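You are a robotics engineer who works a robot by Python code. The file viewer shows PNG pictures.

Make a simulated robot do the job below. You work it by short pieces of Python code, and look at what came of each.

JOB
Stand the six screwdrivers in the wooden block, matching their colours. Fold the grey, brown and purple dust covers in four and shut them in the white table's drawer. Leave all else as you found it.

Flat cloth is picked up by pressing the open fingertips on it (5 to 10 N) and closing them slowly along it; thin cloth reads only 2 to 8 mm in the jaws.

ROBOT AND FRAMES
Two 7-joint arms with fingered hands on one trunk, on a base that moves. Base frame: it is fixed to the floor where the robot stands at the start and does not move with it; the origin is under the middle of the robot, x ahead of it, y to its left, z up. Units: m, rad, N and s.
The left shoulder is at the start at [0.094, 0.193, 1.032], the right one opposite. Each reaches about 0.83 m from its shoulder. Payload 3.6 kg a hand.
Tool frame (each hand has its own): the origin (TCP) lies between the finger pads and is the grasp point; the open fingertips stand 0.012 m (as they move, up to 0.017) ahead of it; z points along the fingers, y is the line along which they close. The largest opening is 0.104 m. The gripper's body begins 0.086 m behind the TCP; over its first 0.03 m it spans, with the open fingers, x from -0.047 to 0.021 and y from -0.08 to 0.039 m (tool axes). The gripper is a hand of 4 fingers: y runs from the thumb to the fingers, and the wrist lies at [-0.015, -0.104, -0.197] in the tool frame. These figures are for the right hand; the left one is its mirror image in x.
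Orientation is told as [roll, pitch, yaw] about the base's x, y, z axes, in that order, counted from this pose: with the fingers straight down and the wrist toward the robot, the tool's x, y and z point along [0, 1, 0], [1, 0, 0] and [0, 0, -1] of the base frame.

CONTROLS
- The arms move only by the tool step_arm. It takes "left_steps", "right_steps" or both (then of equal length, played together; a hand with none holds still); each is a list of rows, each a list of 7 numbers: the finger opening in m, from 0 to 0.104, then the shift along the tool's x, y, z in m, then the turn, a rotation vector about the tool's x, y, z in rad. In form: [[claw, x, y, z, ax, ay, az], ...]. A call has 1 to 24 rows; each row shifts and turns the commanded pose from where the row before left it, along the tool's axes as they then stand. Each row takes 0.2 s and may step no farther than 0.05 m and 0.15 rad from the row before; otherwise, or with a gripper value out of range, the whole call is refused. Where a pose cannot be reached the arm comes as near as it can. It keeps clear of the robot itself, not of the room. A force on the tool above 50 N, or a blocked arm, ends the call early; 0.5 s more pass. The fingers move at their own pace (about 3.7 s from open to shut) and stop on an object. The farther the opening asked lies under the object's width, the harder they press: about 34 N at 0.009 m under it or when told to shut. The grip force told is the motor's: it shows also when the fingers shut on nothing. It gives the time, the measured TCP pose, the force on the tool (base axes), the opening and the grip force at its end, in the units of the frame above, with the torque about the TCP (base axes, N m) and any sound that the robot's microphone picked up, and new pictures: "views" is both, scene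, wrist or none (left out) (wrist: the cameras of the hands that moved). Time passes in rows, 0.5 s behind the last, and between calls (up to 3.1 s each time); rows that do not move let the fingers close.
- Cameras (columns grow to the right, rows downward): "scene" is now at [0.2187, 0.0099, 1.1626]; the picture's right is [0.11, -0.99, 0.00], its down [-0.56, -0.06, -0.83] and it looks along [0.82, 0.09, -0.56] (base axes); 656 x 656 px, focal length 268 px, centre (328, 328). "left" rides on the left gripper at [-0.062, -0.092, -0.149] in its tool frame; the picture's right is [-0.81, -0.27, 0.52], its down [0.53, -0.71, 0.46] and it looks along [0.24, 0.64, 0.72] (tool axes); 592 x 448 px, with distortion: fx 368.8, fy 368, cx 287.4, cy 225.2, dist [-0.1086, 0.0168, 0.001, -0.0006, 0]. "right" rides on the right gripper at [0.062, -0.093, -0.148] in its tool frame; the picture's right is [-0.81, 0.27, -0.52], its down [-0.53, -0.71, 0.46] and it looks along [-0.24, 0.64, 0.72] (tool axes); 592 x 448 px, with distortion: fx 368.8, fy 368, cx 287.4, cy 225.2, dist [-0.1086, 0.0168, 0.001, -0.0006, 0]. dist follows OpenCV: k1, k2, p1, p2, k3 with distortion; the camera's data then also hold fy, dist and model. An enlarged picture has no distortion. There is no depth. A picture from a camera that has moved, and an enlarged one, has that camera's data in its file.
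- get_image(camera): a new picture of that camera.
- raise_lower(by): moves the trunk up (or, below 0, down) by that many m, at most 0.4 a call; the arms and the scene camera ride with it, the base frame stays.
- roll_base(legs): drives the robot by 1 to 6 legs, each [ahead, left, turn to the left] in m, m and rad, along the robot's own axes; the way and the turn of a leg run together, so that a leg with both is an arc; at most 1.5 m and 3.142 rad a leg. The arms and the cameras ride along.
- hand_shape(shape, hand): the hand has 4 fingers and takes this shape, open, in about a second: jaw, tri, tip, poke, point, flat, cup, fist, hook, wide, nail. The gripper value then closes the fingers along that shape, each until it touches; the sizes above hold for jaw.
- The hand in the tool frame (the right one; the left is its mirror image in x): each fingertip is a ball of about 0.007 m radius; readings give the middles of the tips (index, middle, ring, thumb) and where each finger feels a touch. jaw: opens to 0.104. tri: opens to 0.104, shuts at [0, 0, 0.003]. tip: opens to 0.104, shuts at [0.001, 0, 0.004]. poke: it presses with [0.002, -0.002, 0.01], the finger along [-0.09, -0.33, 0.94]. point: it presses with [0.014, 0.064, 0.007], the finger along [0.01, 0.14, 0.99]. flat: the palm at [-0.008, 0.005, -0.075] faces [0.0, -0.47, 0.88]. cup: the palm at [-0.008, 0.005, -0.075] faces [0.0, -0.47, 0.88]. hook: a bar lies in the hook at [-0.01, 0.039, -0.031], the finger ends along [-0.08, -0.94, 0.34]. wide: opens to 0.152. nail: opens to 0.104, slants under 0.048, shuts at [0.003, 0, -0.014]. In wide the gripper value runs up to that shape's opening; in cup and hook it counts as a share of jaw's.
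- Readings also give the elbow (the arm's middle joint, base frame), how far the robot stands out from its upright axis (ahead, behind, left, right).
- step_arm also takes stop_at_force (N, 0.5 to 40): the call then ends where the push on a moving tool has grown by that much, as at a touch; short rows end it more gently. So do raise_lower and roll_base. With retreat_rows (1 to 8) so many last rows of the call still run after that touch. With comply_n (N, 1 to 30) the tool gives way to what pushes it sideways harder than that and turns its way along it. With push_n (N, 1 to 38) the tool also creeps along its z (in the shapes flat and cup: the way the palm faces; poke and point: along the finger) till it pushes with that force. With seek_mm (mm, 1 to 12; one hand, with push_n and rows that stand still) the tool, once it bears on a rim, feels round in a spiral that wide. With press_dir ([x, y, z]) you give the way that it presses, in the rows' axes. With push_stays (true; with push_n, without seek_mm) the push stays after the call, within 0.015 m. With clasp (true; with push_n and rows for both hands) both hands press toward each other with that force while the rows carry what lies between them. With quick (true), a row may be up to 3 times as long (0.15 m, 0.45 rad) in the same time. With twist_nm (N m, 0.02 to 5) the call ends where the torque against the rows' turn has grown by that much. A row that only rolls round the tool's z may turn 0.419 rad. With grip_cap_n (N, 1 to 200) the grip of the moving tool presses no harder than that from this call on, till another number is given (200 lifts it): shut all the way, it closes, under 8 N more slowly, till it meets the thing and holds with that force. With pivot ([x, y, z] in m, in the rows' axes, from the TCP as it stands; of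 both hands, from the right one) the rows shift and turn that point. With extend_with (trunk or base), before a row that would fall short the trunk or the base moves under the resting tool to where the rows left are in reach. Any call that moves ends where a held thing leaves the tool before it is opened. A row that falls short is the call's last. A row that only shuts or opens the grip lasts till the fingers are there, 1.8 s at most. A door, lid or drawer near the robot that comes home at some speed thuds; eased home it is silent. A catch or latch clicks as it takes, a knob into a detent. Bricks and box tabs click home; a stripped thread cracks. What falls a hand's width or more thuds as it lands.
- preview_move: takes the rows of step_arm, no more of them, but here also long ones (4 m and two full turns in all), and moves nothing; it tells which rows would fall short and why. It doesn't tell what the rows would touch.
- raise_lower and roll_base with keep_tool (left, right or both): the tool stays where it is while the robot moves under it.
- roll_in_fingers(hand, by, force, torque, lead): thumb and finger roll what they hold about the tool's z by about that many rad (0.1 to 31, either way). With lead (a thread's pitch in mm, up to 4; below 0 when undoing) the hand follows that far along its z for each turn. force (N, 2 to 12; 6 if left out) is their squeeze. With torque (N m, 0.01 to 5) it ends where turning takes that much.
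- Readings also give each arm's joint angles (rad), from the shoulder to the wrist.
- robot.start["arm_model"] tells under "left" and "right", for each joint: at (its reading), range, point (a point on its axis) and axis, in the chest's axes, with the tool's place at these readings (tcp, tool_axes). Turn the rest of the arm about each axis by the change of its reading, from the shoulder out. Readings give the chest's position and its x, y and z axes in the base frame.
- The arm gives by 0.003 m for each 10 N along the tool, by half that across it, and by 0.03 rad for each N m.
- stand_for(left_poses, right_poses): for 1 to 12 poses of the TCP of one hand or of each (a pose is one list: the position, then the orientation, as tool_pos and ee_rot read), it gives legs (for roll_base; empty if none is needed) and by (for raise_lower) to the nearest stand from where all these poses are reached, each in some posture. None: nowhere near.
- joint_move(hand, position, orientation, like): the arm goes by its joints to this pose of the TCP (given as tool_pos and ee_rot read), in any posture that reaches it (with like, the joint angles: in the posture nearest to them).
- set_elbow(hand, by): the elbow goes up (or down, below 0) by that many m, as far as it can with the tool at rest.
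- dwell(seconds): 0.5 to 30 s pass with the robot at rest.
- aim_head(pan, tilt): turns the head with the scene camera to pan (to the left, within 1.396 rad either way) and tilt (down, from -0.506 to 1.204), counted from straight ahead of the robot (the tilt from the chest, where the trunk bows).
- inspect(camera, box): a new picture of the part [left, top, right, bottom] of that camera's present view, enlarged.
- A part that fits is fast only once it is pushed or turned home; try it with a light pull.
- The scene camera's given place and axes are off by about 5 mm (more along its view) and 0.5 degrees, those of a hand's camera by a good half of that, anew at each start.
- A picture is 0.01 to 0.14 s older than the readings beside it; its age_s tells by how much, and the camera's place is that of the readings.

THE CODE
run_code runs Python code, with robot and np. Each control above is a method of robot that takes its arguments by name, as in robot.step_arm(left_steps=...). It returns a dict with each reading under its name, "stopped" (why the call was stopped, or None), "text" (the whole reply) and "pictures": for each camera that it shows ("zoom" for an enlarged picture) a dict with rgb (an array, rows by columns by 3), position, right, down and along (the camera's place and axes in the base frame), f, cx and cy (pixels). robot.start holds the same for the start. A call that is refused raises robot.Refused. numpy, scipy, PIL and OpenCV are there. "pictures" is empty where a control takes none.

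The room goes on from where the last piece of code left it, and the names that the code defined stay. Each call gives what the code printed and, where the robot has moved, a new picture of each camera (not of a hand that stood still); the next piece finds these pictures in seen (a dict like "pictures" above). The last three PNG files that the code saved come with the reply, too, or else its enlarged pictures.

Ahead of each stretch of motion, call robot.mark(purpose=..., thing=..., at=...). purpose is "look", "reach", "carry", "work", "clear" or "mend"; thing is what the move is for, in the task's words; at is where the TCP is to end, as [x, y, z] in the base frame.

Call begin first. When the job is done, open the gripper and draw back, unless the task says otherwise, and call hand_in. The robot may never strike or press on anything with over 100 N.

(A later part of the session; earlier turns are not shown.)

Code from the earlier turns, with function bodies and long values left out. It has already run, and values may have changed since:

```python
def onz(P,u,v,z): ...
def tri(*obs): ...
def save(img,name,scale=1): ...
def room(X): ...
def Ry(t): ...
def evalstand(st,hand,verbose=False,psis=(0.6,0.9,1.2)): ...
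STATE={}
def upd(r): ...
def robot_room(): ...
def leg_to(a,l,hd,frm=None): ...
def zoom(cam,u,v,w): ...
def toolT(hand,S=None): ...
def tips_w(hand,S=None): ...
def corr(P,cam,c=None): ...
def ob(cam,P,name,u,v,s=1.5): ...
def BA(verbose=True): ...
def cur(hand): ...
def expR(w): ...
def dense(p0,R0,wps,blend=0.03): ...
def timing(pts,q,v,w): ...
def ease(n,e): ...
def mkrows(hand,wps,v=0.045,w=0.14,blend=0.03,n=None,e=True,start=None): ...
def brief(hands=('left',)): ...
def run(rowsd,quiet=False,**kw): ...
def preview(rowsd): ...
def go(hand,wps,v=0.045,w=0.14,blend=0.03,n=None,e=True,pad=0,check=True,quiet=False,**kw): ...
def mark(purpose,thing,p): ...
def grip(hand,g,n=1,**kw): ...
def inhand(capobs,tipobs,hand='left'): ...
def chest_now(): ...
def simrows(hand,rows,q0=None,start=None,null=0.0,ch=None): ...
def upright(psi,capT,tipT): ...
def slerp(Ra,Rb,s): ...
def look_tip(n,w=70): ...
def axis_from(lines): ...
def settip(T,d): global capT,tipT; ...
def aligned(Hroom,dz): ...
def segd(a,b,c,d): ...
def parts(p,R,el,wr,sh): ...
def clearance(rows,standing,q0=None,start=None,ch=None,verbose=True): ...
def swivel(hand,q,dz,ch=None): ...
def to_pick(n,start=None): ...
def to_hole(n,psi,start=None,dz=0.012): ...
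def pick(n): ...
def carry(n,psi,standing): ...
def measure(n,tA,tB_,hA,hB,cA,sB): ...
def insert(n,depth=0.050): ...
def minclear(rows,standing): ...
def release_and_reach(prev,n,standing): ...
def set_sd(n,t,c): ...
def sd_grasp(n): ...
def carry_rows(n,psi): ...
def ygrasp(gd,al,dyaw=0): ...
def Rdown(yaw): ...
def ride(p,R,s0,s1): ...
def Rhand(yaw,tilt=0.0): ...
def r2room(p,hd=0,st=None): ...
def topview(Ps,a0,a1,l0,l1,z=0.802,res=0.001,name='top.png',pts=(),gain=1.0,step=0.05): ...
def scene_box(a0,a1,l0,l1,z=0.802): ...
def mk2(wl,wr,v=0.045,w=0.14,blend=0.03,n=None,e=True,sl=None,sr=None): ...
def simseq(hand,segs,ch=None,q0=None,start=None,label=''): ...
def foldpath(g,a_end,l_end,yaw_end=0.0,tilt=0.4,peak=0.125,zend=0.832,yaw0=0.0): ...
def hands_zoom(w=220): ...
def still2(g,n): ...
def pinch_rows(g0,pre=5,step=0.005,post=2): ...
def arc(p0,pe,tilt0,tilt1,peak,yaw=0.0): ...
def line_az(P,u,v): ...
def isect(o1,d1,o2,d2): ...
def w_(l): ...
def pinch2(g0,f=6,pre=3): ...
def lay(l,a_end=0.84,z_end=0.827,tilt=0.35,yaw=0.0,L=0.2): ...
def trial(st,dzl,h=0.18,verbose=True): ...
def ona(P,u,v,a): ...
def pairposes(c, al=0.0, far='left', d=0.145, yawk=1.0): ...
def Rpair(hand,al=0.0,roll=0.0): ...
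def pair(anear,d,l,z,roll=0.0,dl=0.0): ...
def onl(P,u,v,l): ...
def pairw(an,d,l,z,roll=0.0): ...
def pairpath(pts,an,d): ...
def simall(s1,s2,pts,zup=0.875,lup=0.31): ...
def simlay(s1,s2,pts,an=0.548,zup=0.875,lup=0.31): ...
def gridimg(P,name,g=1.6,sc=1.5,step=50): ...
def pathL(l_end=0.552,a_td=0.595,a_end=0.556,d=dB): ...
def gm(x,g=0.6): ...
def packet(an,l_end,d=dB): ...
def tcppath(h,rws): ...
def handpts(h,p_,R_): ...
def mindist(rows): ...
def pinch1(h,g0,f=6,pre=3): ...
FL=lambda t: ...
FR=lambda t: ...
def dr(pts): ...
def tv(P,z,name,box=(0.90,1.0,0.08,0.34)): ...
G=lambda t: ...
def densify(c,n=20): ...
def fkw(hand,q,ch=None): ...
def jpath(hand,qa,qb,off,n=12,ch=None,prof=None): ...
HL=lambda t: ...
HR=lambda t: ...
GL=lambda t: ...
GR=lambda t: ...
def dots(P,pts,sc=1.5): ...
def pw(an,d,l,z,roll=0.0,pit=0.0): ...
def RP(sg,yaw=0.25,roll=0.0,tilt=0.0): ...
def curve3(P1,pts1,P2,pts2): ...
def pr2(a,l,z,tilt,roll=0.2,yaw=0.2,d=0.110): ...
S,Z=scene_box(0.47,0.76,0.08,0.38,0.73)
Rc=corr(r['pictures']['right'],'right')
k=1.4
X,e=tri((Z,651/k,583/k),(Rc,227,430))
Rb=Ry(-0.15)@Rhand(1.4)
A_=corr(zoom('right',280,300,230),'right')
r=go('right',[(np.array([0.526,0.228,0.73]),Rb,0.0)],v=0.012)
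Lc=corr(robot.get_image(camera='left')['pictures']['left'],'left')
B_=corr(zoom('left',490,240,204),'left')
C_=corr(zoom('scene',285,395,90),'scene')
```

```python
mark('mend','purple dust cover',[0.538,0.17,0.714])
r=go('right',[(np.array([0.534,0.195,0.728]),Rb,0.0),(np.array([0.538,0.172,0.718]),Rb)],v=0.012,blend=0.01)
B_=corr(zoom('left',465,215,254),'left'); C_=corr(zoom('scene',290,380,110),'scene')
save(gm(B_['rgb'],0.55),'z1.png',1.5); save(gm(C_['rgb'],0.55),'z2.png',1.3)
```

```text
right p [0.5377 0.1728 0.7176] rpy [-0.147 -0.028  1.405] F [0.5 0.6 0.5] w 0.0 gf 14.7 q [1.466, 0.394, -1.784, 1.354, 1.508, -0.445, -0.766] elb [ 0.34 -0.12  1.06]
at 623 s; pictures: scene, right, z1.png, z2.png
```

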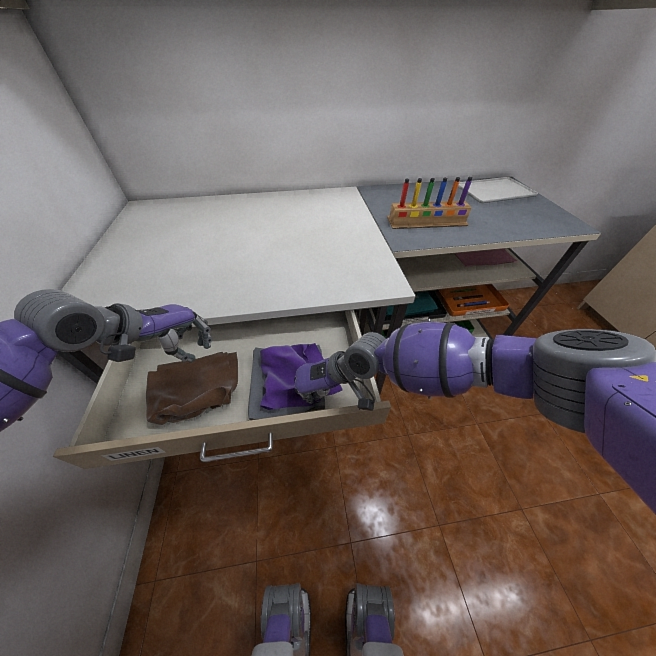

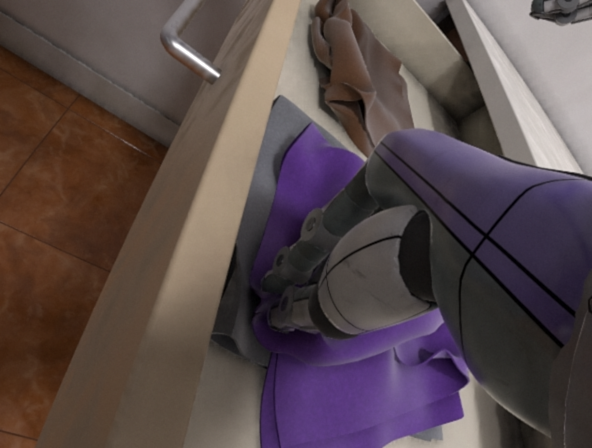

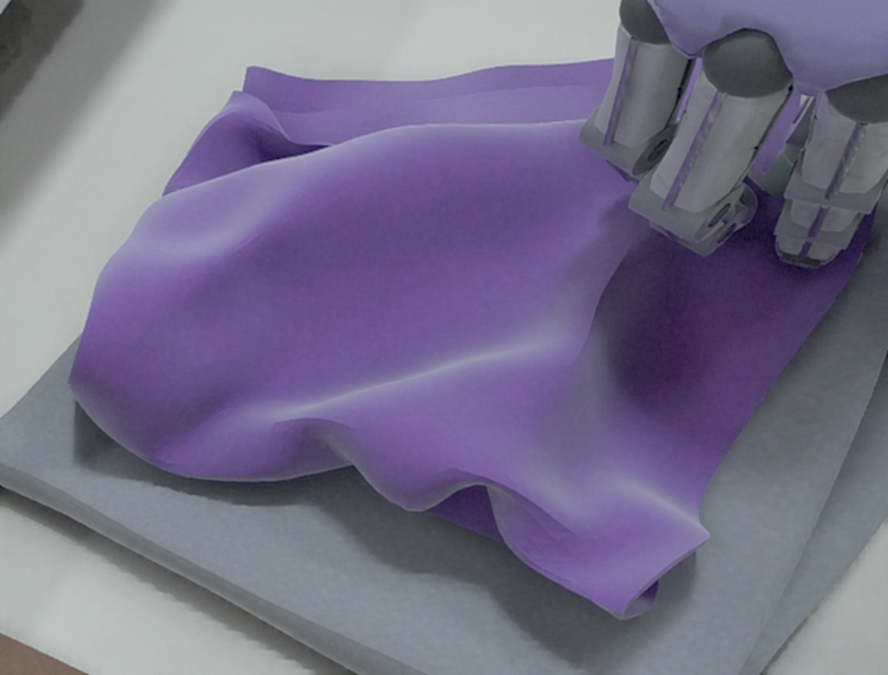

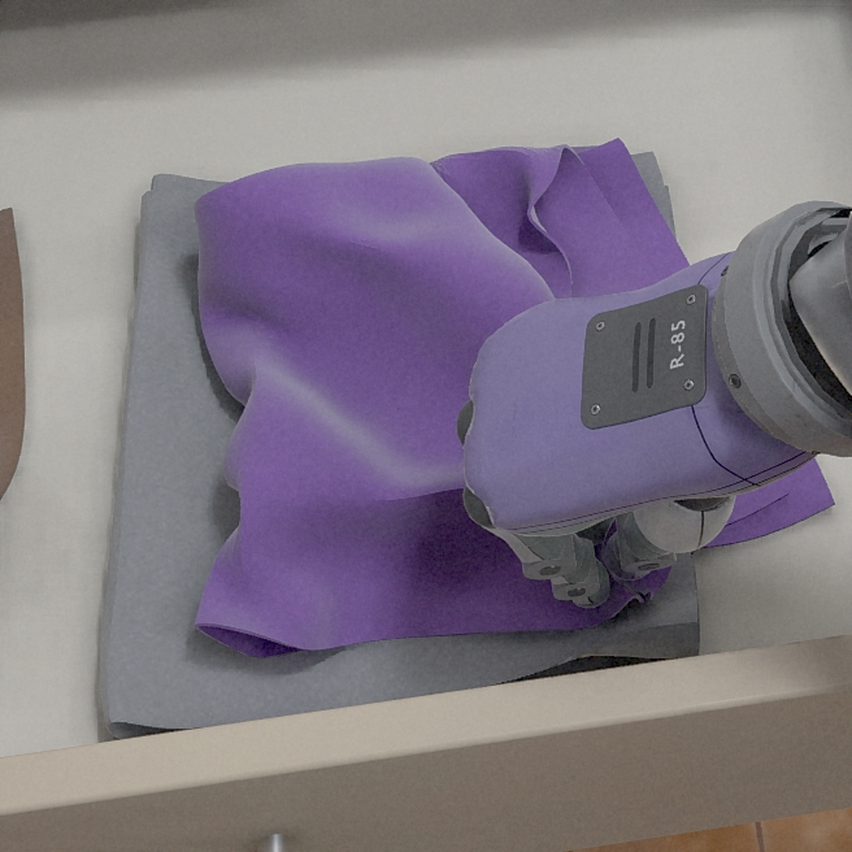

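```python
mark('mend','purple dust cover',[0.54,0.198,0.714])
r=go('right',[(np.array([0.54,0.198,0.714]),Rb,0.0)],v=0.008)
B_=corr(zoom('left',465,215,254),'left'); C_=corr(zoom('scene',290,380,110),'scene')
save(gm(B_['rgb'],0.55),'z1.png',1.5); save(gm(C_['rgb'],0.55),'z2.png',1.3)
```

```text
right p [0.5402 0.1977 0.7138] rpy [-0.147 -0.028  1.405] F [ 0.4 -0.   0.4] w 0.0 gf 15.3 q [1.47, 0.319, -1.808, 1.304, 1.487, -0.429, -0.714] elb [ 0.35 -0.1   1.05]
at 624 s; pictures: scene, right, z1.png, z2.png
```

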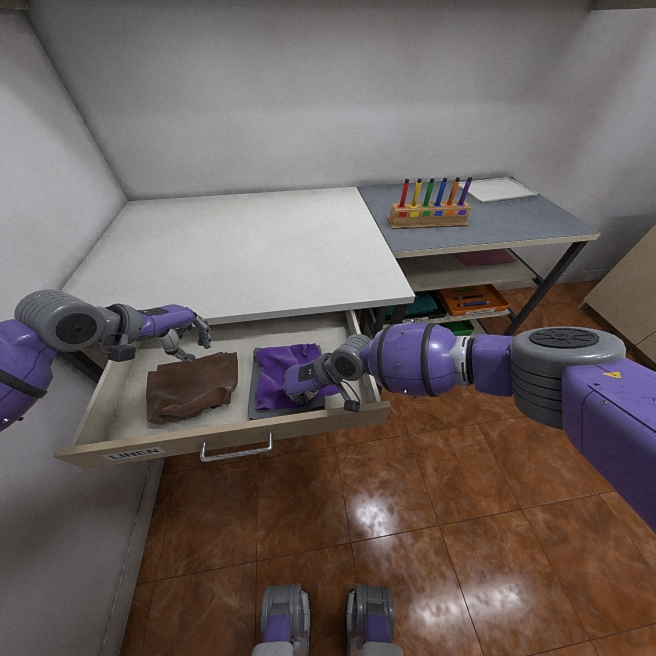

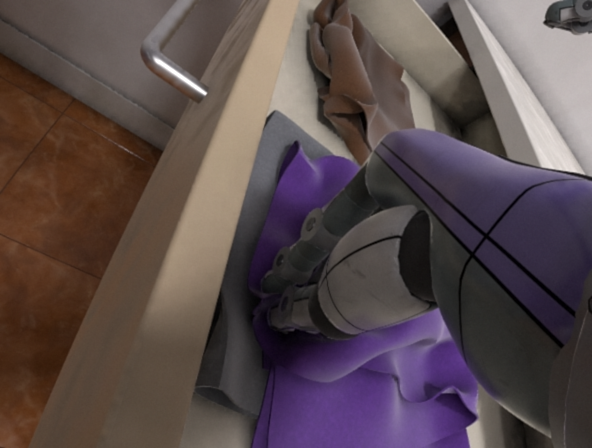

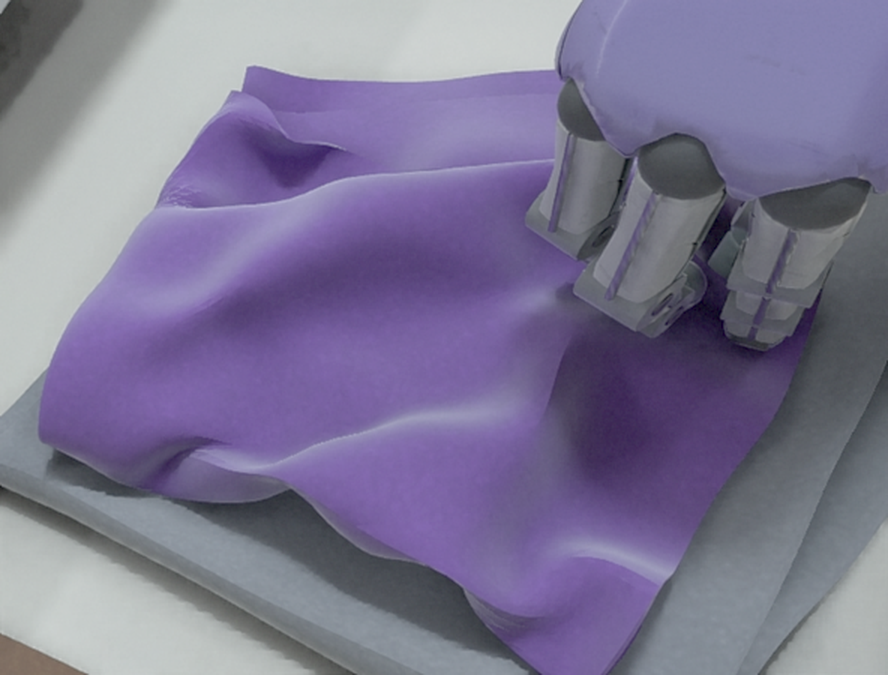

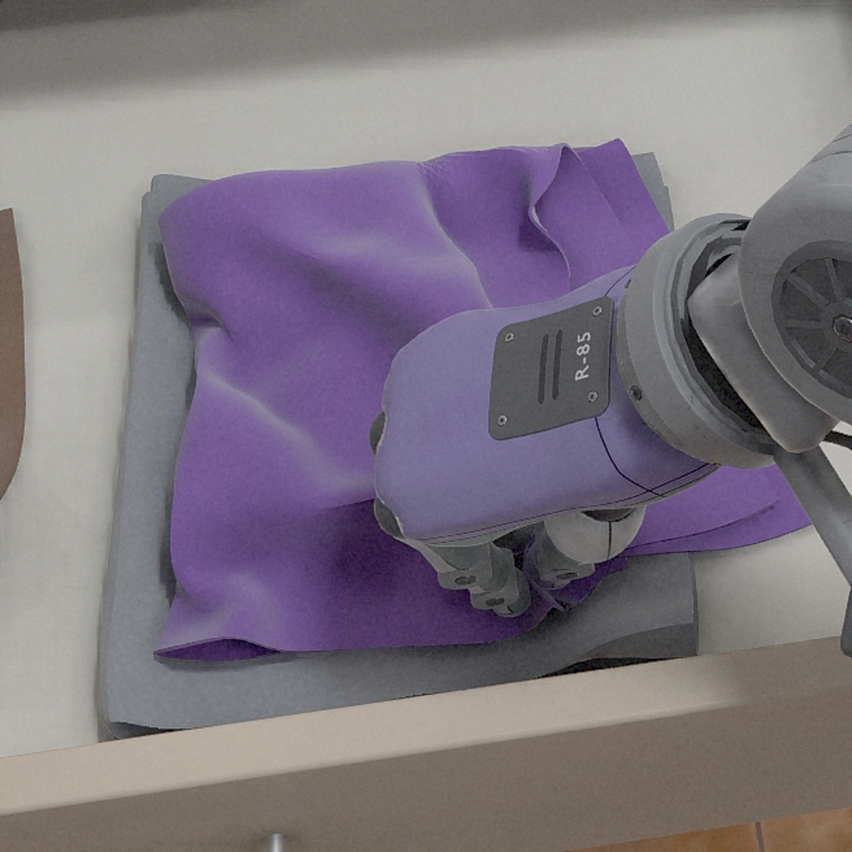

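```python
r=go('right',[(np.array([0.54,0.198,0.7105]),Rb,0.0)],n=1,e=False,quiet=True)
p_,R_=cur('right'); d=R_.T@np.array([-0.002,-0.015,0])/6
r=run({'right':[[0.034]+d.tolist()+[0,0,0]]*6+[[0.034,0,0,0,0,0,0]]})
mark('clear','purple dust cover',[0.55,0.08,0.85])
p_,R_=cur('right')
w2=[(p_+[0.003,0,0.05],R_,0.034),(np.array([0.55,0.15,0.82]),Ry(-0.12)@Rhand(1.1)),(np.array([0.565,0.08,0.86]),RP(-1,0.7,0.1))]
simseq('right',[w2]); r=go('right',w2,v=0.028,blend=0.02,grip_cap_n=200)
S,Z=scene_box(0.47,0.76,0.08,0.38,0.73); save(gm(Z['rgb'],0.7),'z1.png',1.4)
topview([S,Z],0.46,0.78,0.04,0.40,z=0.712,res=0.0004,name='top.png',gain=1.7,step=0.02)
B_=corr(zoom('left',462,225,260),'left'); save(gm(B_['rgb'],0.6),'z2.png',1.5)
```

```text
right p [0.5378 0.1835 0.711 ] rpy [-0.148 -0.023  1.4  ] F [ 0.4  0.4 -0.4] w 0.0355 gf 0.0 q [1.464, 0.354, -1.806, 1.323, 1.487, -0.428, -0.73] elb [ 0.35 -0.11  1.05]
 right [0.56 0.08 0.86] [ 1.64  0.76 -1.63  1.78  1.12 -0.63  0.31] m 0.74 e 0.000 elb [ 0.3  -0.22  1.13] l[-0.22 -0.12] zmin 1.07 wr [ 0.49 -0.02  1.05]
right p [0.5648 0.0794 0.8595] rpy [ 0.08  -0.068  0.695] F [ 0.4  0.4 -0.3] w 0.0355 gf 0.0 q [1.602, 0.766, -1.581, 1.777, 1.115, -0.646, 0.295] elb [ 0.3  -0.22  1.12]
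at 629 s; pictures: scene, right, z1.png, top.png, z2.png
```

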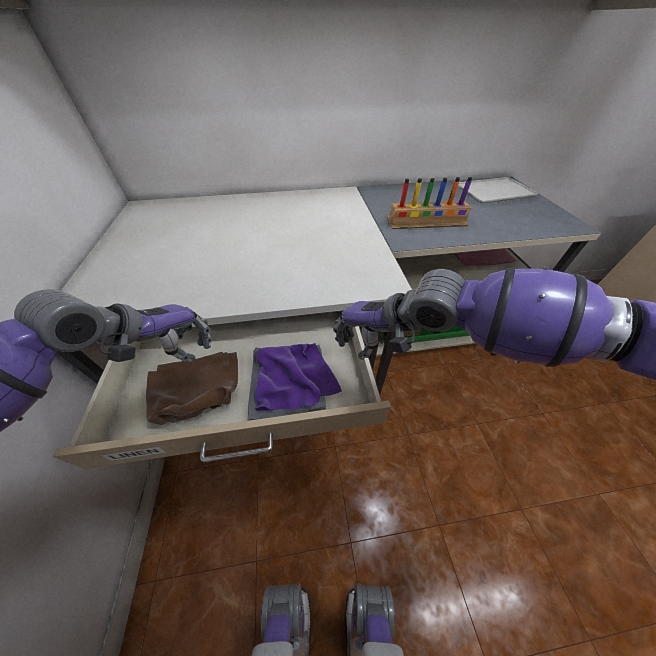

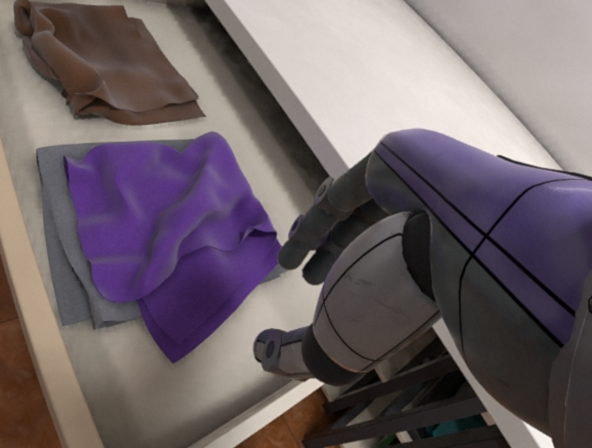

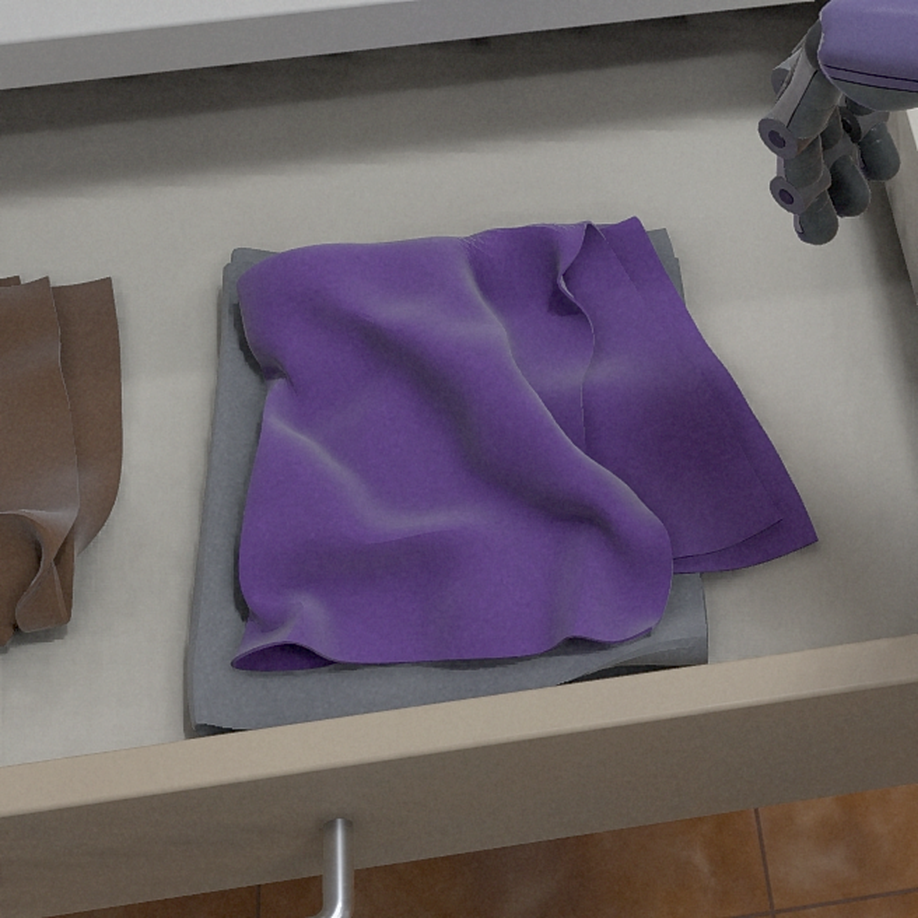

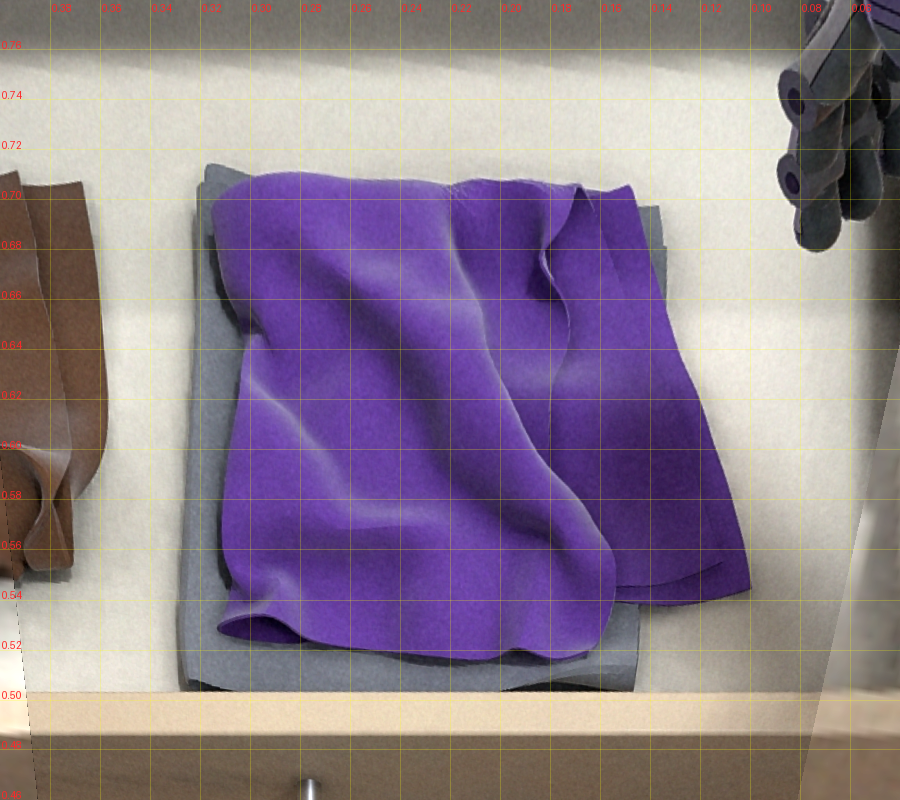

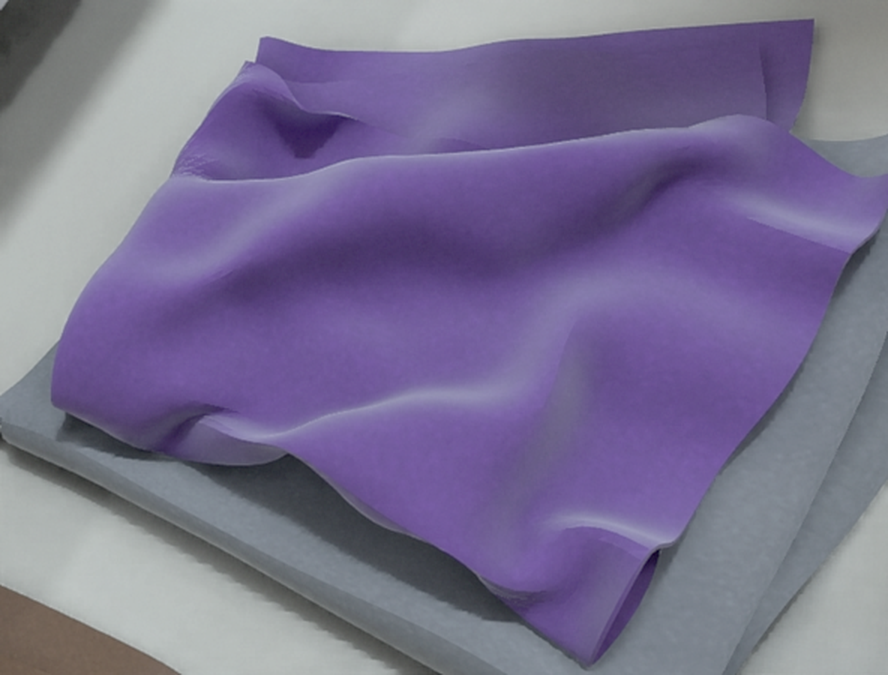

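```python
Lc=corr(robot.get_image(camera='left')['pictures']['left'],'left'); Rc=corr(robot.get_image(camera='right')['pictures']['right'],'right')
A_=corr(zoom('right',165,245,300),'right'); save(gm(A_['rgb'],0.6),'z1.png',1.9)
A2=corr(zoom('right',110,80,210),'right'); save(gm(A2['rgb'],0.6),'z2.png',1.7)
A3=corr(zoom('right',135,280,110),'right'); save(gm(A3['rgb'],0.5),'z3.png',1.3)
k=1.4
LR=np.array([(180,178),(290,178),(350,160),(500,152),(690,125),(740,115),(790,130)])/1.5
print('ridge',curve3(Z,np.array([(500,315),(525,385),(570,440),(630,490),(660,520)])/k,B_,LR))
```

```text
ridge [array([0.657, 0.209, 0.721]), array([0.613, 0.201, 0.735]), array([0.591, 0.186, 0.729]), array([0.574, 0.166, 0.716]), array([0.562, 0.156, 0.712])]
at 629 s; pictures: z1.png, z2.png, z3.png
```

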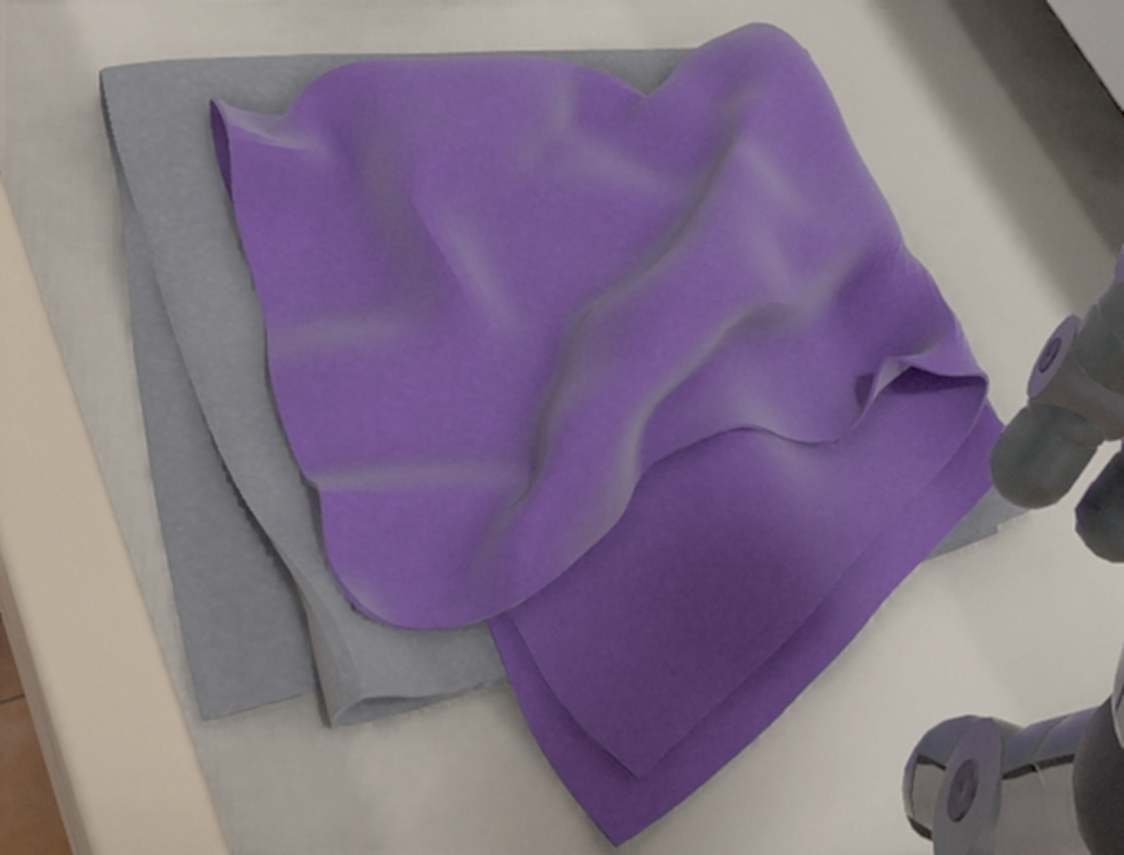

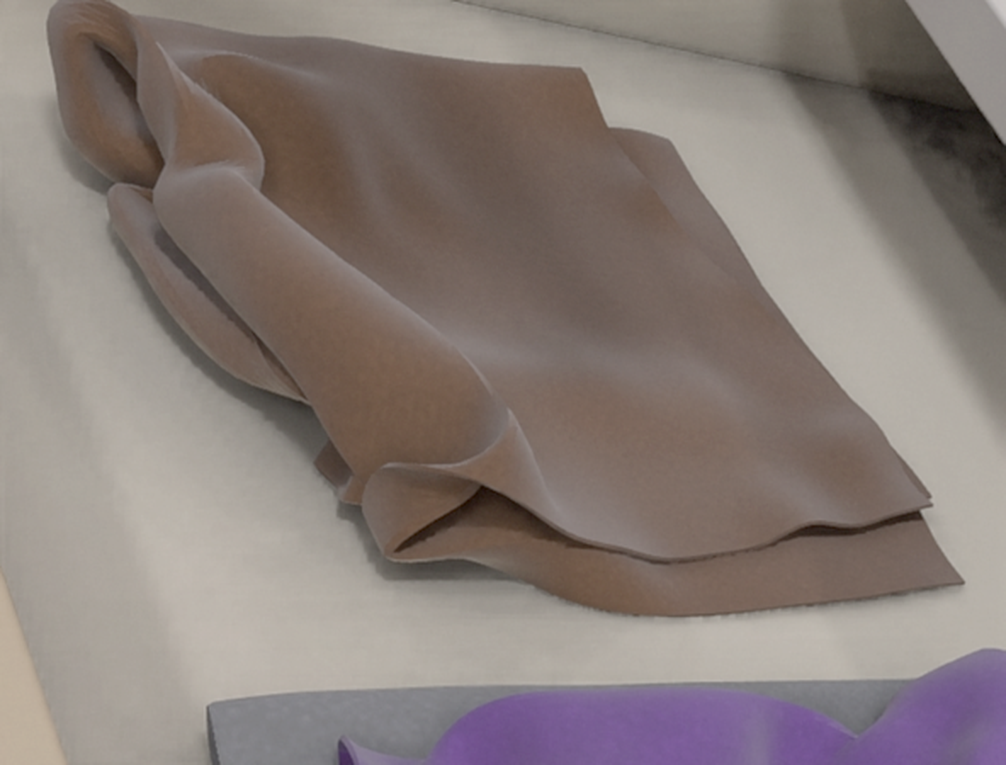

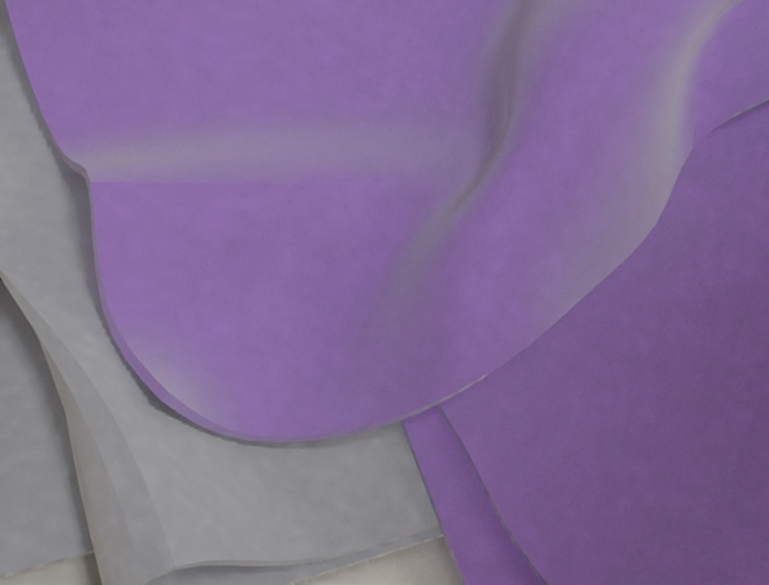

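```python
for nm,uv in [('T inner',(617,845)),('B inner',(640,778)),('T edge',(530,735)),('B edge',(560,690)),('T edge2',(490,620))]:
    print(nm,room(onz(A_,uv[0]/1.9,uv[1]/1.9,0.695)).round(3))
Rg=Rhand(0.15,0.0); PI=np.array([0.569,0.119,0.7075])
w1=[(np.array([0.567,0.112,0.79]),Rhand(0.25),0.024),(PI+[0,0,0.02],Rg),(PI,Rg)]
simseq('right',[w1,[(PI+[0,0.04,0.008],Rg)]])
mark('mend','purple dust cover',PI+[-0.003,0.04,0.005])
r=go('right',w1,v=0.026,blend=0.015)
A3=corr(zoom('right',280,310,170),'right'); B3=corr(zoom('left',535,140,114),'left')
save(np.hstack([gm(A3['rgb'],0.55)[:446],gm(B3['rgb'],0.55)[:446]]),'z1.png',1.4)
```

```text
T inner [0.554 0.099 0.695]
B inner [0.565 0.11  0.695]
T edge [0.546 0.13  0.695]
B edge [0.556 0.137 0.695]
T edge2 [0.548 0.16  0.695]
 right [0.57 0.12 0.71] [ 1.24  0.42 -1.53  1.48  0.28 -0.9   1.15] m 0.72 e 0.000 elb [ 0.3  -0.13  1.01] l[-0.21 -0.13] zmin 1.01 wr [0.47 0.09 0.9 ]
 right [0.57 0.16 0.72] [ 1.24  0.33 -1.53  1.46  0.26 -0.97  1.17] m 0.73 e 0.000 elb [ 0.31 -0.1   1.  ] l[-0.10 -0.10] zmin 1.00 wr [0.47 0.13 0.91]
right p [0.5698 0.1181 0.7072] rpy [-0.003  0.003  0.15 ] F [0.3 0.2 0. ] w 0.0234 gf 0.0 q [1.241, 0.417, -1.527, 1.471, 0.283, -0.902, 1.147] elb [ 0.3  -0.12  1.01]
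at 631 s; pictures: scene, right, z1.png
```

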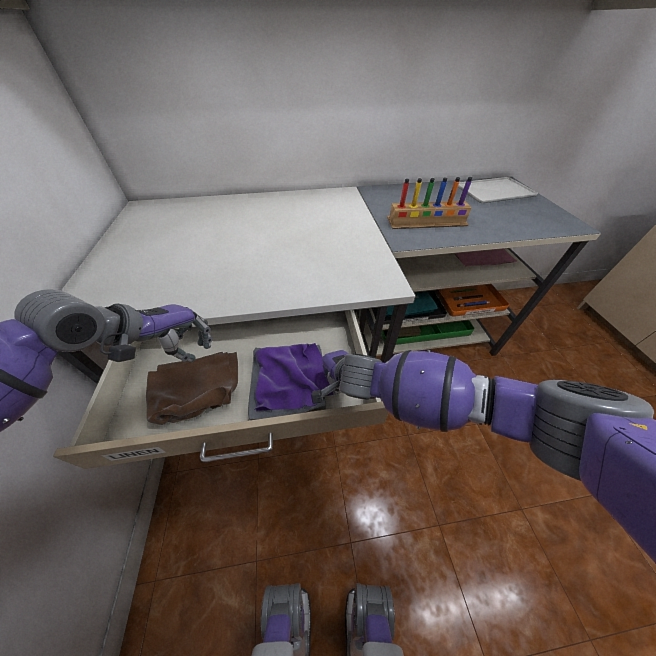

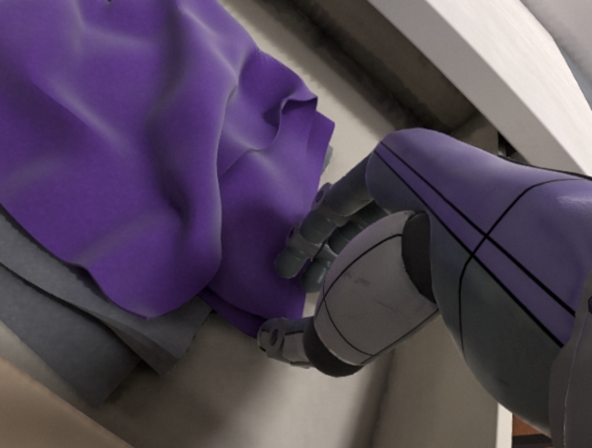

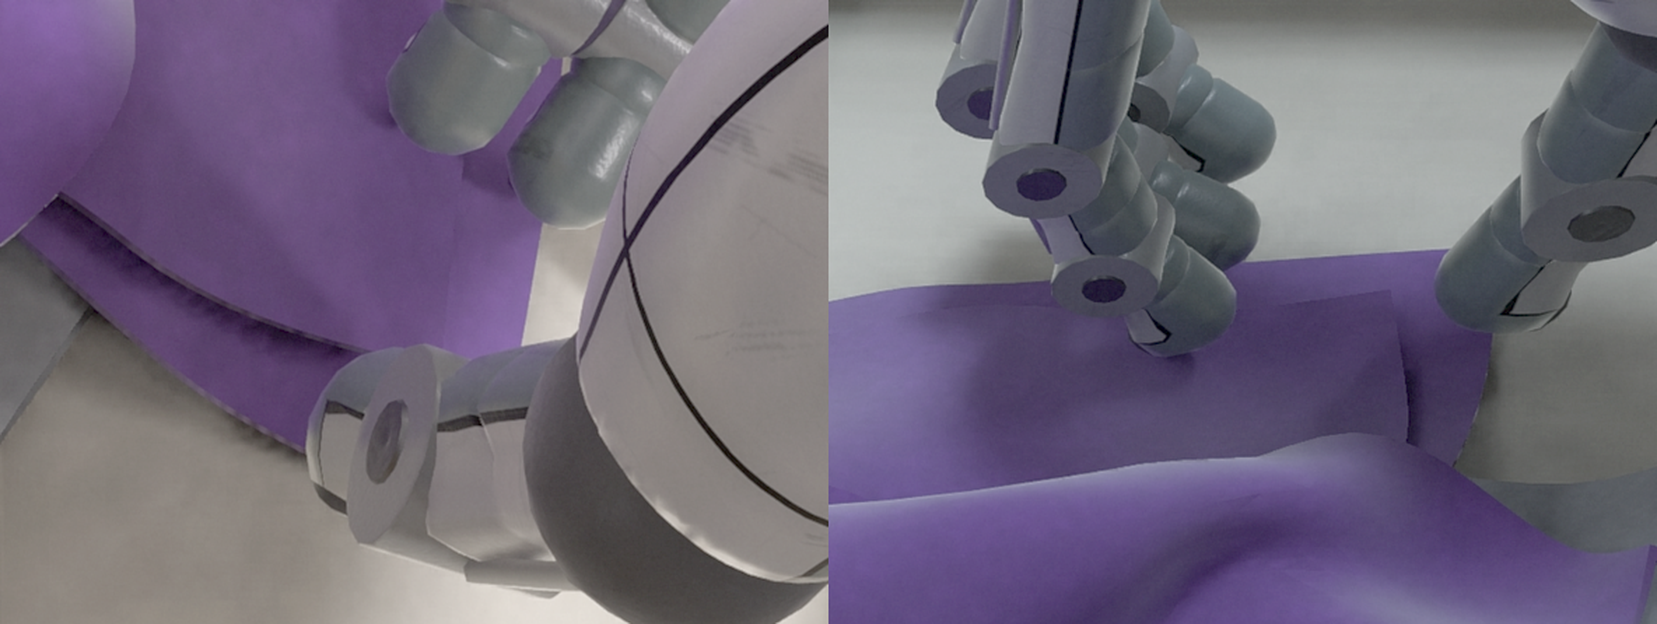

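```python
r=go('right',[(np.array([0.5735,0.119,0.7045]),Rg,0.024)],n=1,e=False,quiet=True)
r=run({'right':[[0.024,0,0,0,0,0,0]]*3+[[0.0,0,0,0,0,0,0]]*2},push_n=5,grip_cap_n=15)
p_,R_=cur('right')
r=go('right',[(np.array([p_[0]-0.002,0.124,0.717]),Rg,0.0),(np.array([0.564,0.15,0.717]),Rg),(np.array([0.562,0.162,0.713]),Rg)],v=0.011,blend=0.008)
A3=corr(zoom('right',220,250,340),'right'); B3=corr(zoom('left',465,215,254),'left')
save(np.hstack([gm(A3['rgb'],0.55)[:446],gm(B3['rgb'],0.55)[:446]]),'z1.png',1.4)
C_=corr(zoom('scene',290,380,110),'scene'); save(gm(C_['rgb'],0.55),'z2.png',1.3)
```

```text
right p [0.5746 0.1188 0.7035] rpy [-0.002 -0.005  0.149] F [0.8 0.1 4.8] w 0.0 gf 15.1 q [1.234, 0.405, -1.522, 1.44, 0.271, -0.88, 1.145] elb [ 0.31 -0.12  1.01]
right p [0.5612 0.1622 0.7105] rpy [-0.002 -0.002  0.15 ] F [0.1 0.1 0. ] w 0.0 gf 14.3 q [1.21, 0.325, -1.511, 1.47, 0.227, -0.986, 1.175] elb [ 0.31 -0.1   1.  ]
at 638 s; pictures: scene, right, z1.png, z2.png
```

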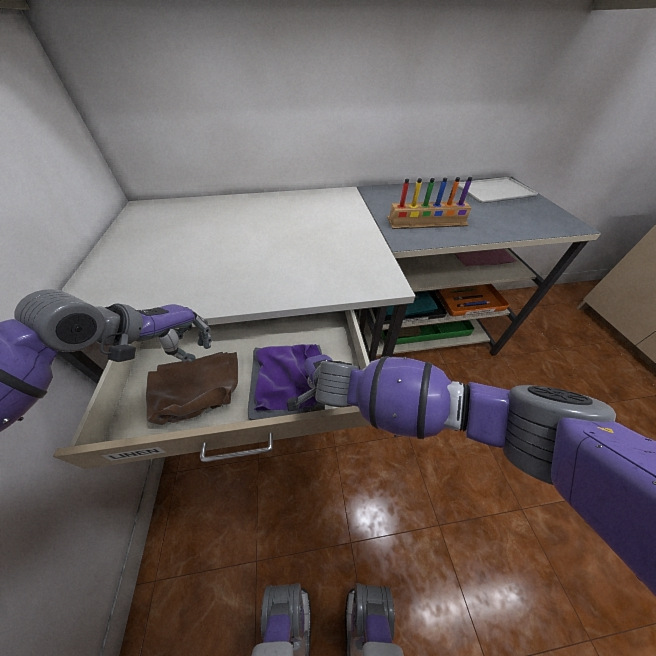

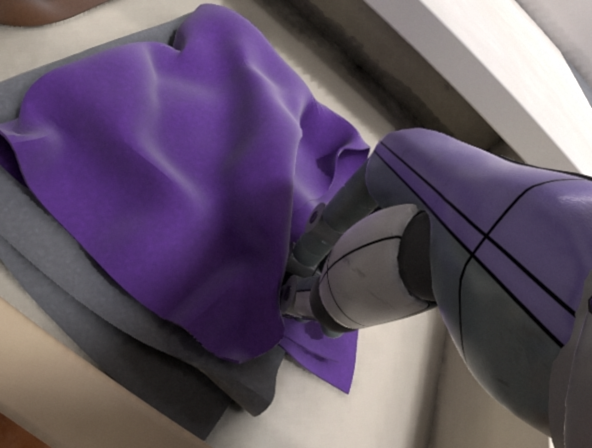

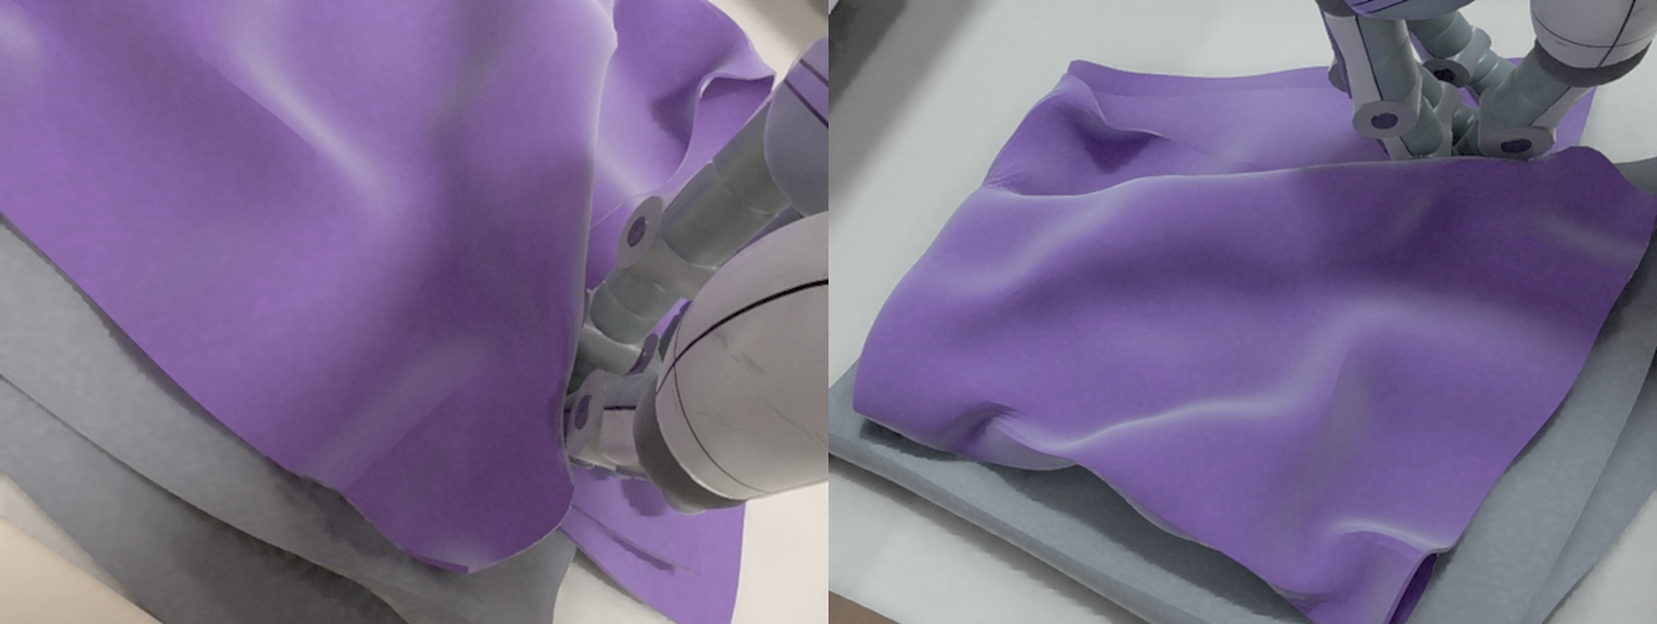

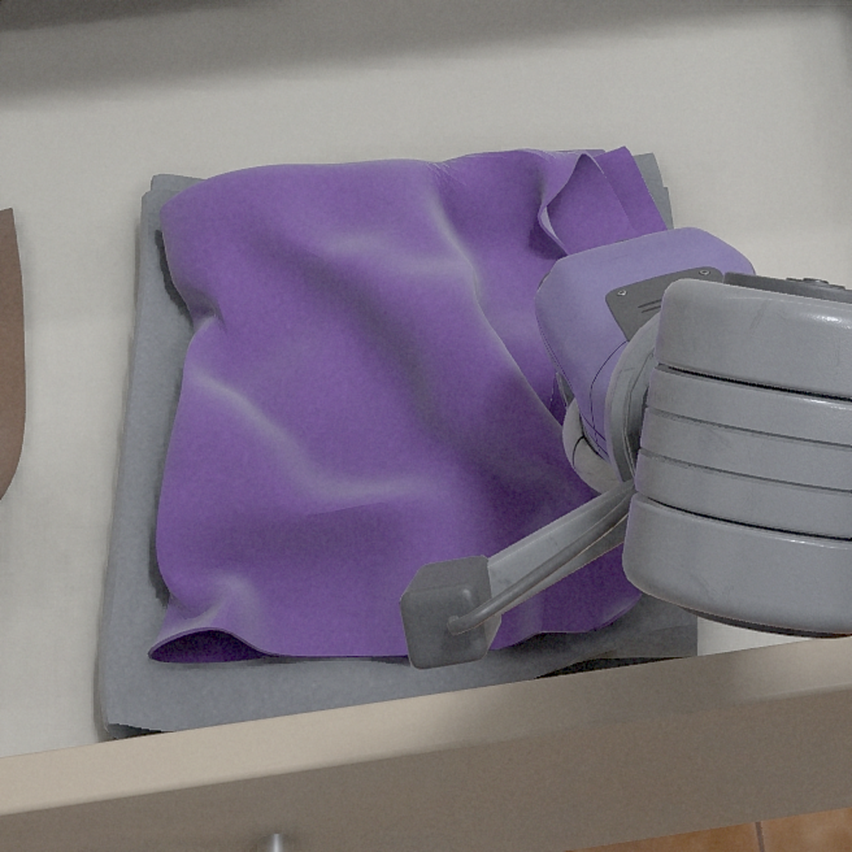

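```python
mark('mend','purple dust cover',[0.57,0.115,0.80])
r=go('right',[(np.array([0.563,0.14,0.722]),Rg,0.004),(np.array([0.567,0.122,0.75]),Rg,0.03),(np.array([0.575,0.112,0.80]),Rhand(0.3))],v=0.02,blend=0.01,grip_cap_n=200)
A_=corr(zoom('right',190,235,330),'right'); save(gm(A_['rgb'],0.6),'z1.png',1.9)
B_=corr(zoom('left',462,225,260),'left'); save(gm(B_['rgb'],0.6),'z2.png',1.5)
```

```text
right p [0.5753 0.1112 0.7992] rpy [0.    0.005 0.299] F [ 0.   0.  -0.4] w 0.0289 gf 0.2 q [1.407, 0.545, -1.503, 1.71, 0.527, -0.972, 0.942] elb [ 0.32 -0.16  1.06]
at 640 s; pictures: scene, right, z1.png, z2.png
```

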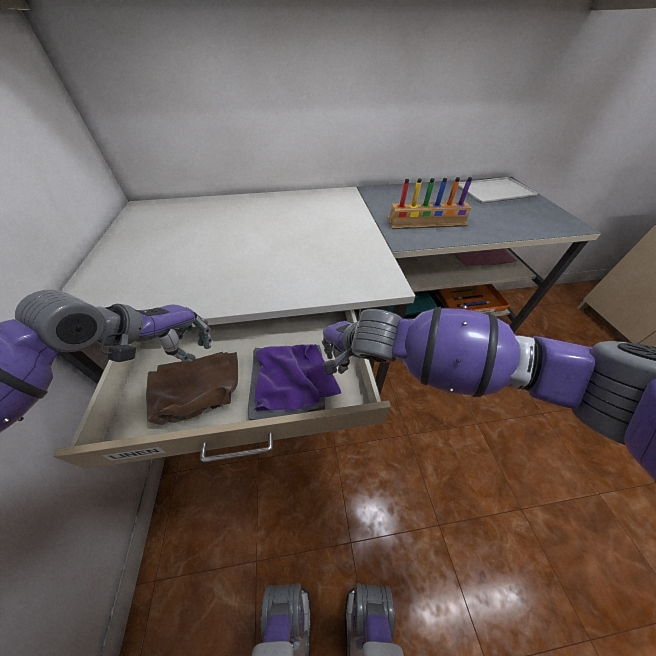

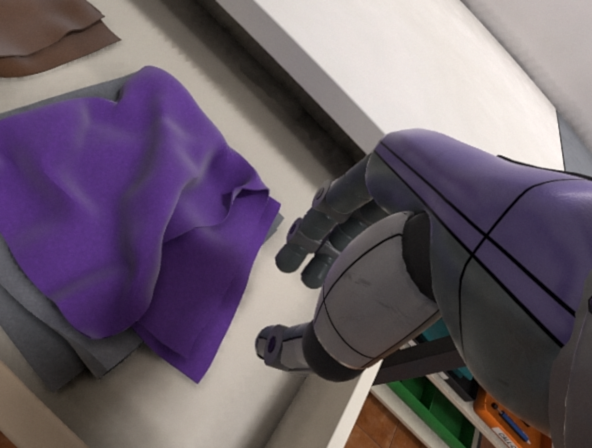

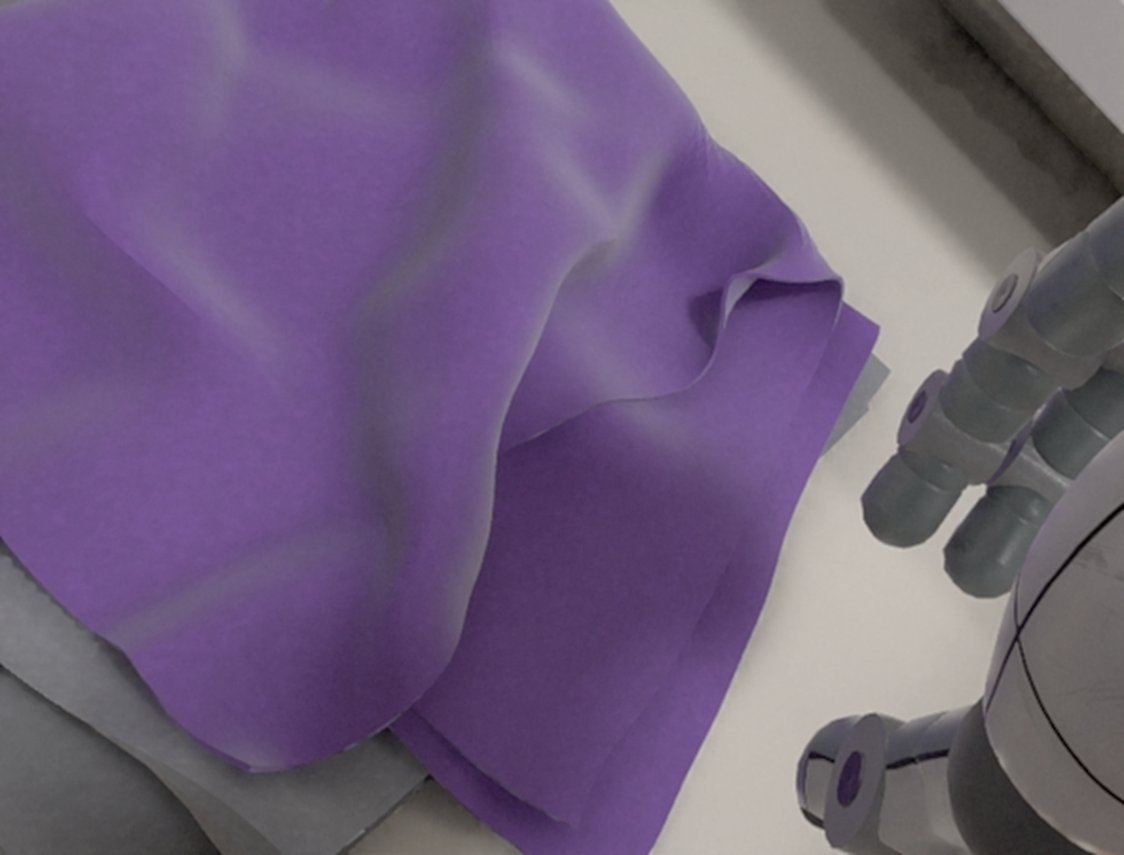

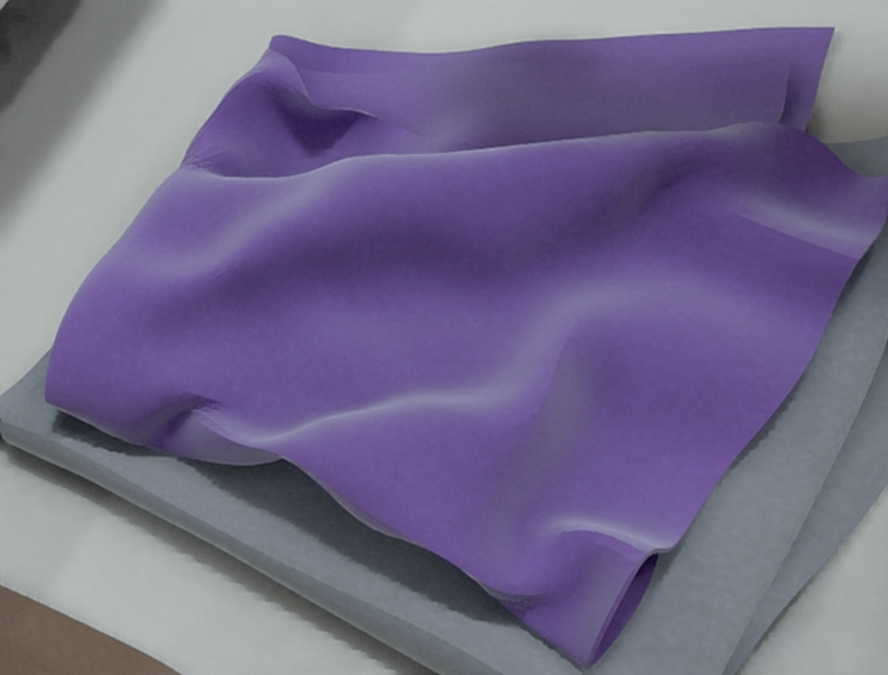

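```python
Rc=corr(robot.get_image(camera='right')['pictures']['right'],'right'); Lc=corr(robot.get_image(camera='left')['pictures']['left'],'left')
X,e=tri((Rc,197,383),(B_,833/1.5,28/1.5)); cT=room(X); print('T inner',cT.round(3),e)
X,e=tri((A_,575/1.9,828/1.9),(B_,790/1.5,63/1.5)); cB=room(X); print('B inner',cB.round(3),e)
print('grey edge',[room(onz(A_,u/1.9,v/1.9,0.697)).round(3) for u,v in [(430,775),(350,850)]], 'B tip',room(onz(A_,255/1.9,770/1.9,0.708)).round(3))
```

```text
T inner [0.548 0.102 0.695] [0.0004, 0.0004]
B inner [0.554 0.118 0.697] [0.0003, 0.0003]
grey edge [array([0.542, 0.146, 0.697]), array([0.524, 0.146, 0.697])] B tip [0.52  0.168 0.708]
at 640 s; pictures: none, as the robot has not moved
```

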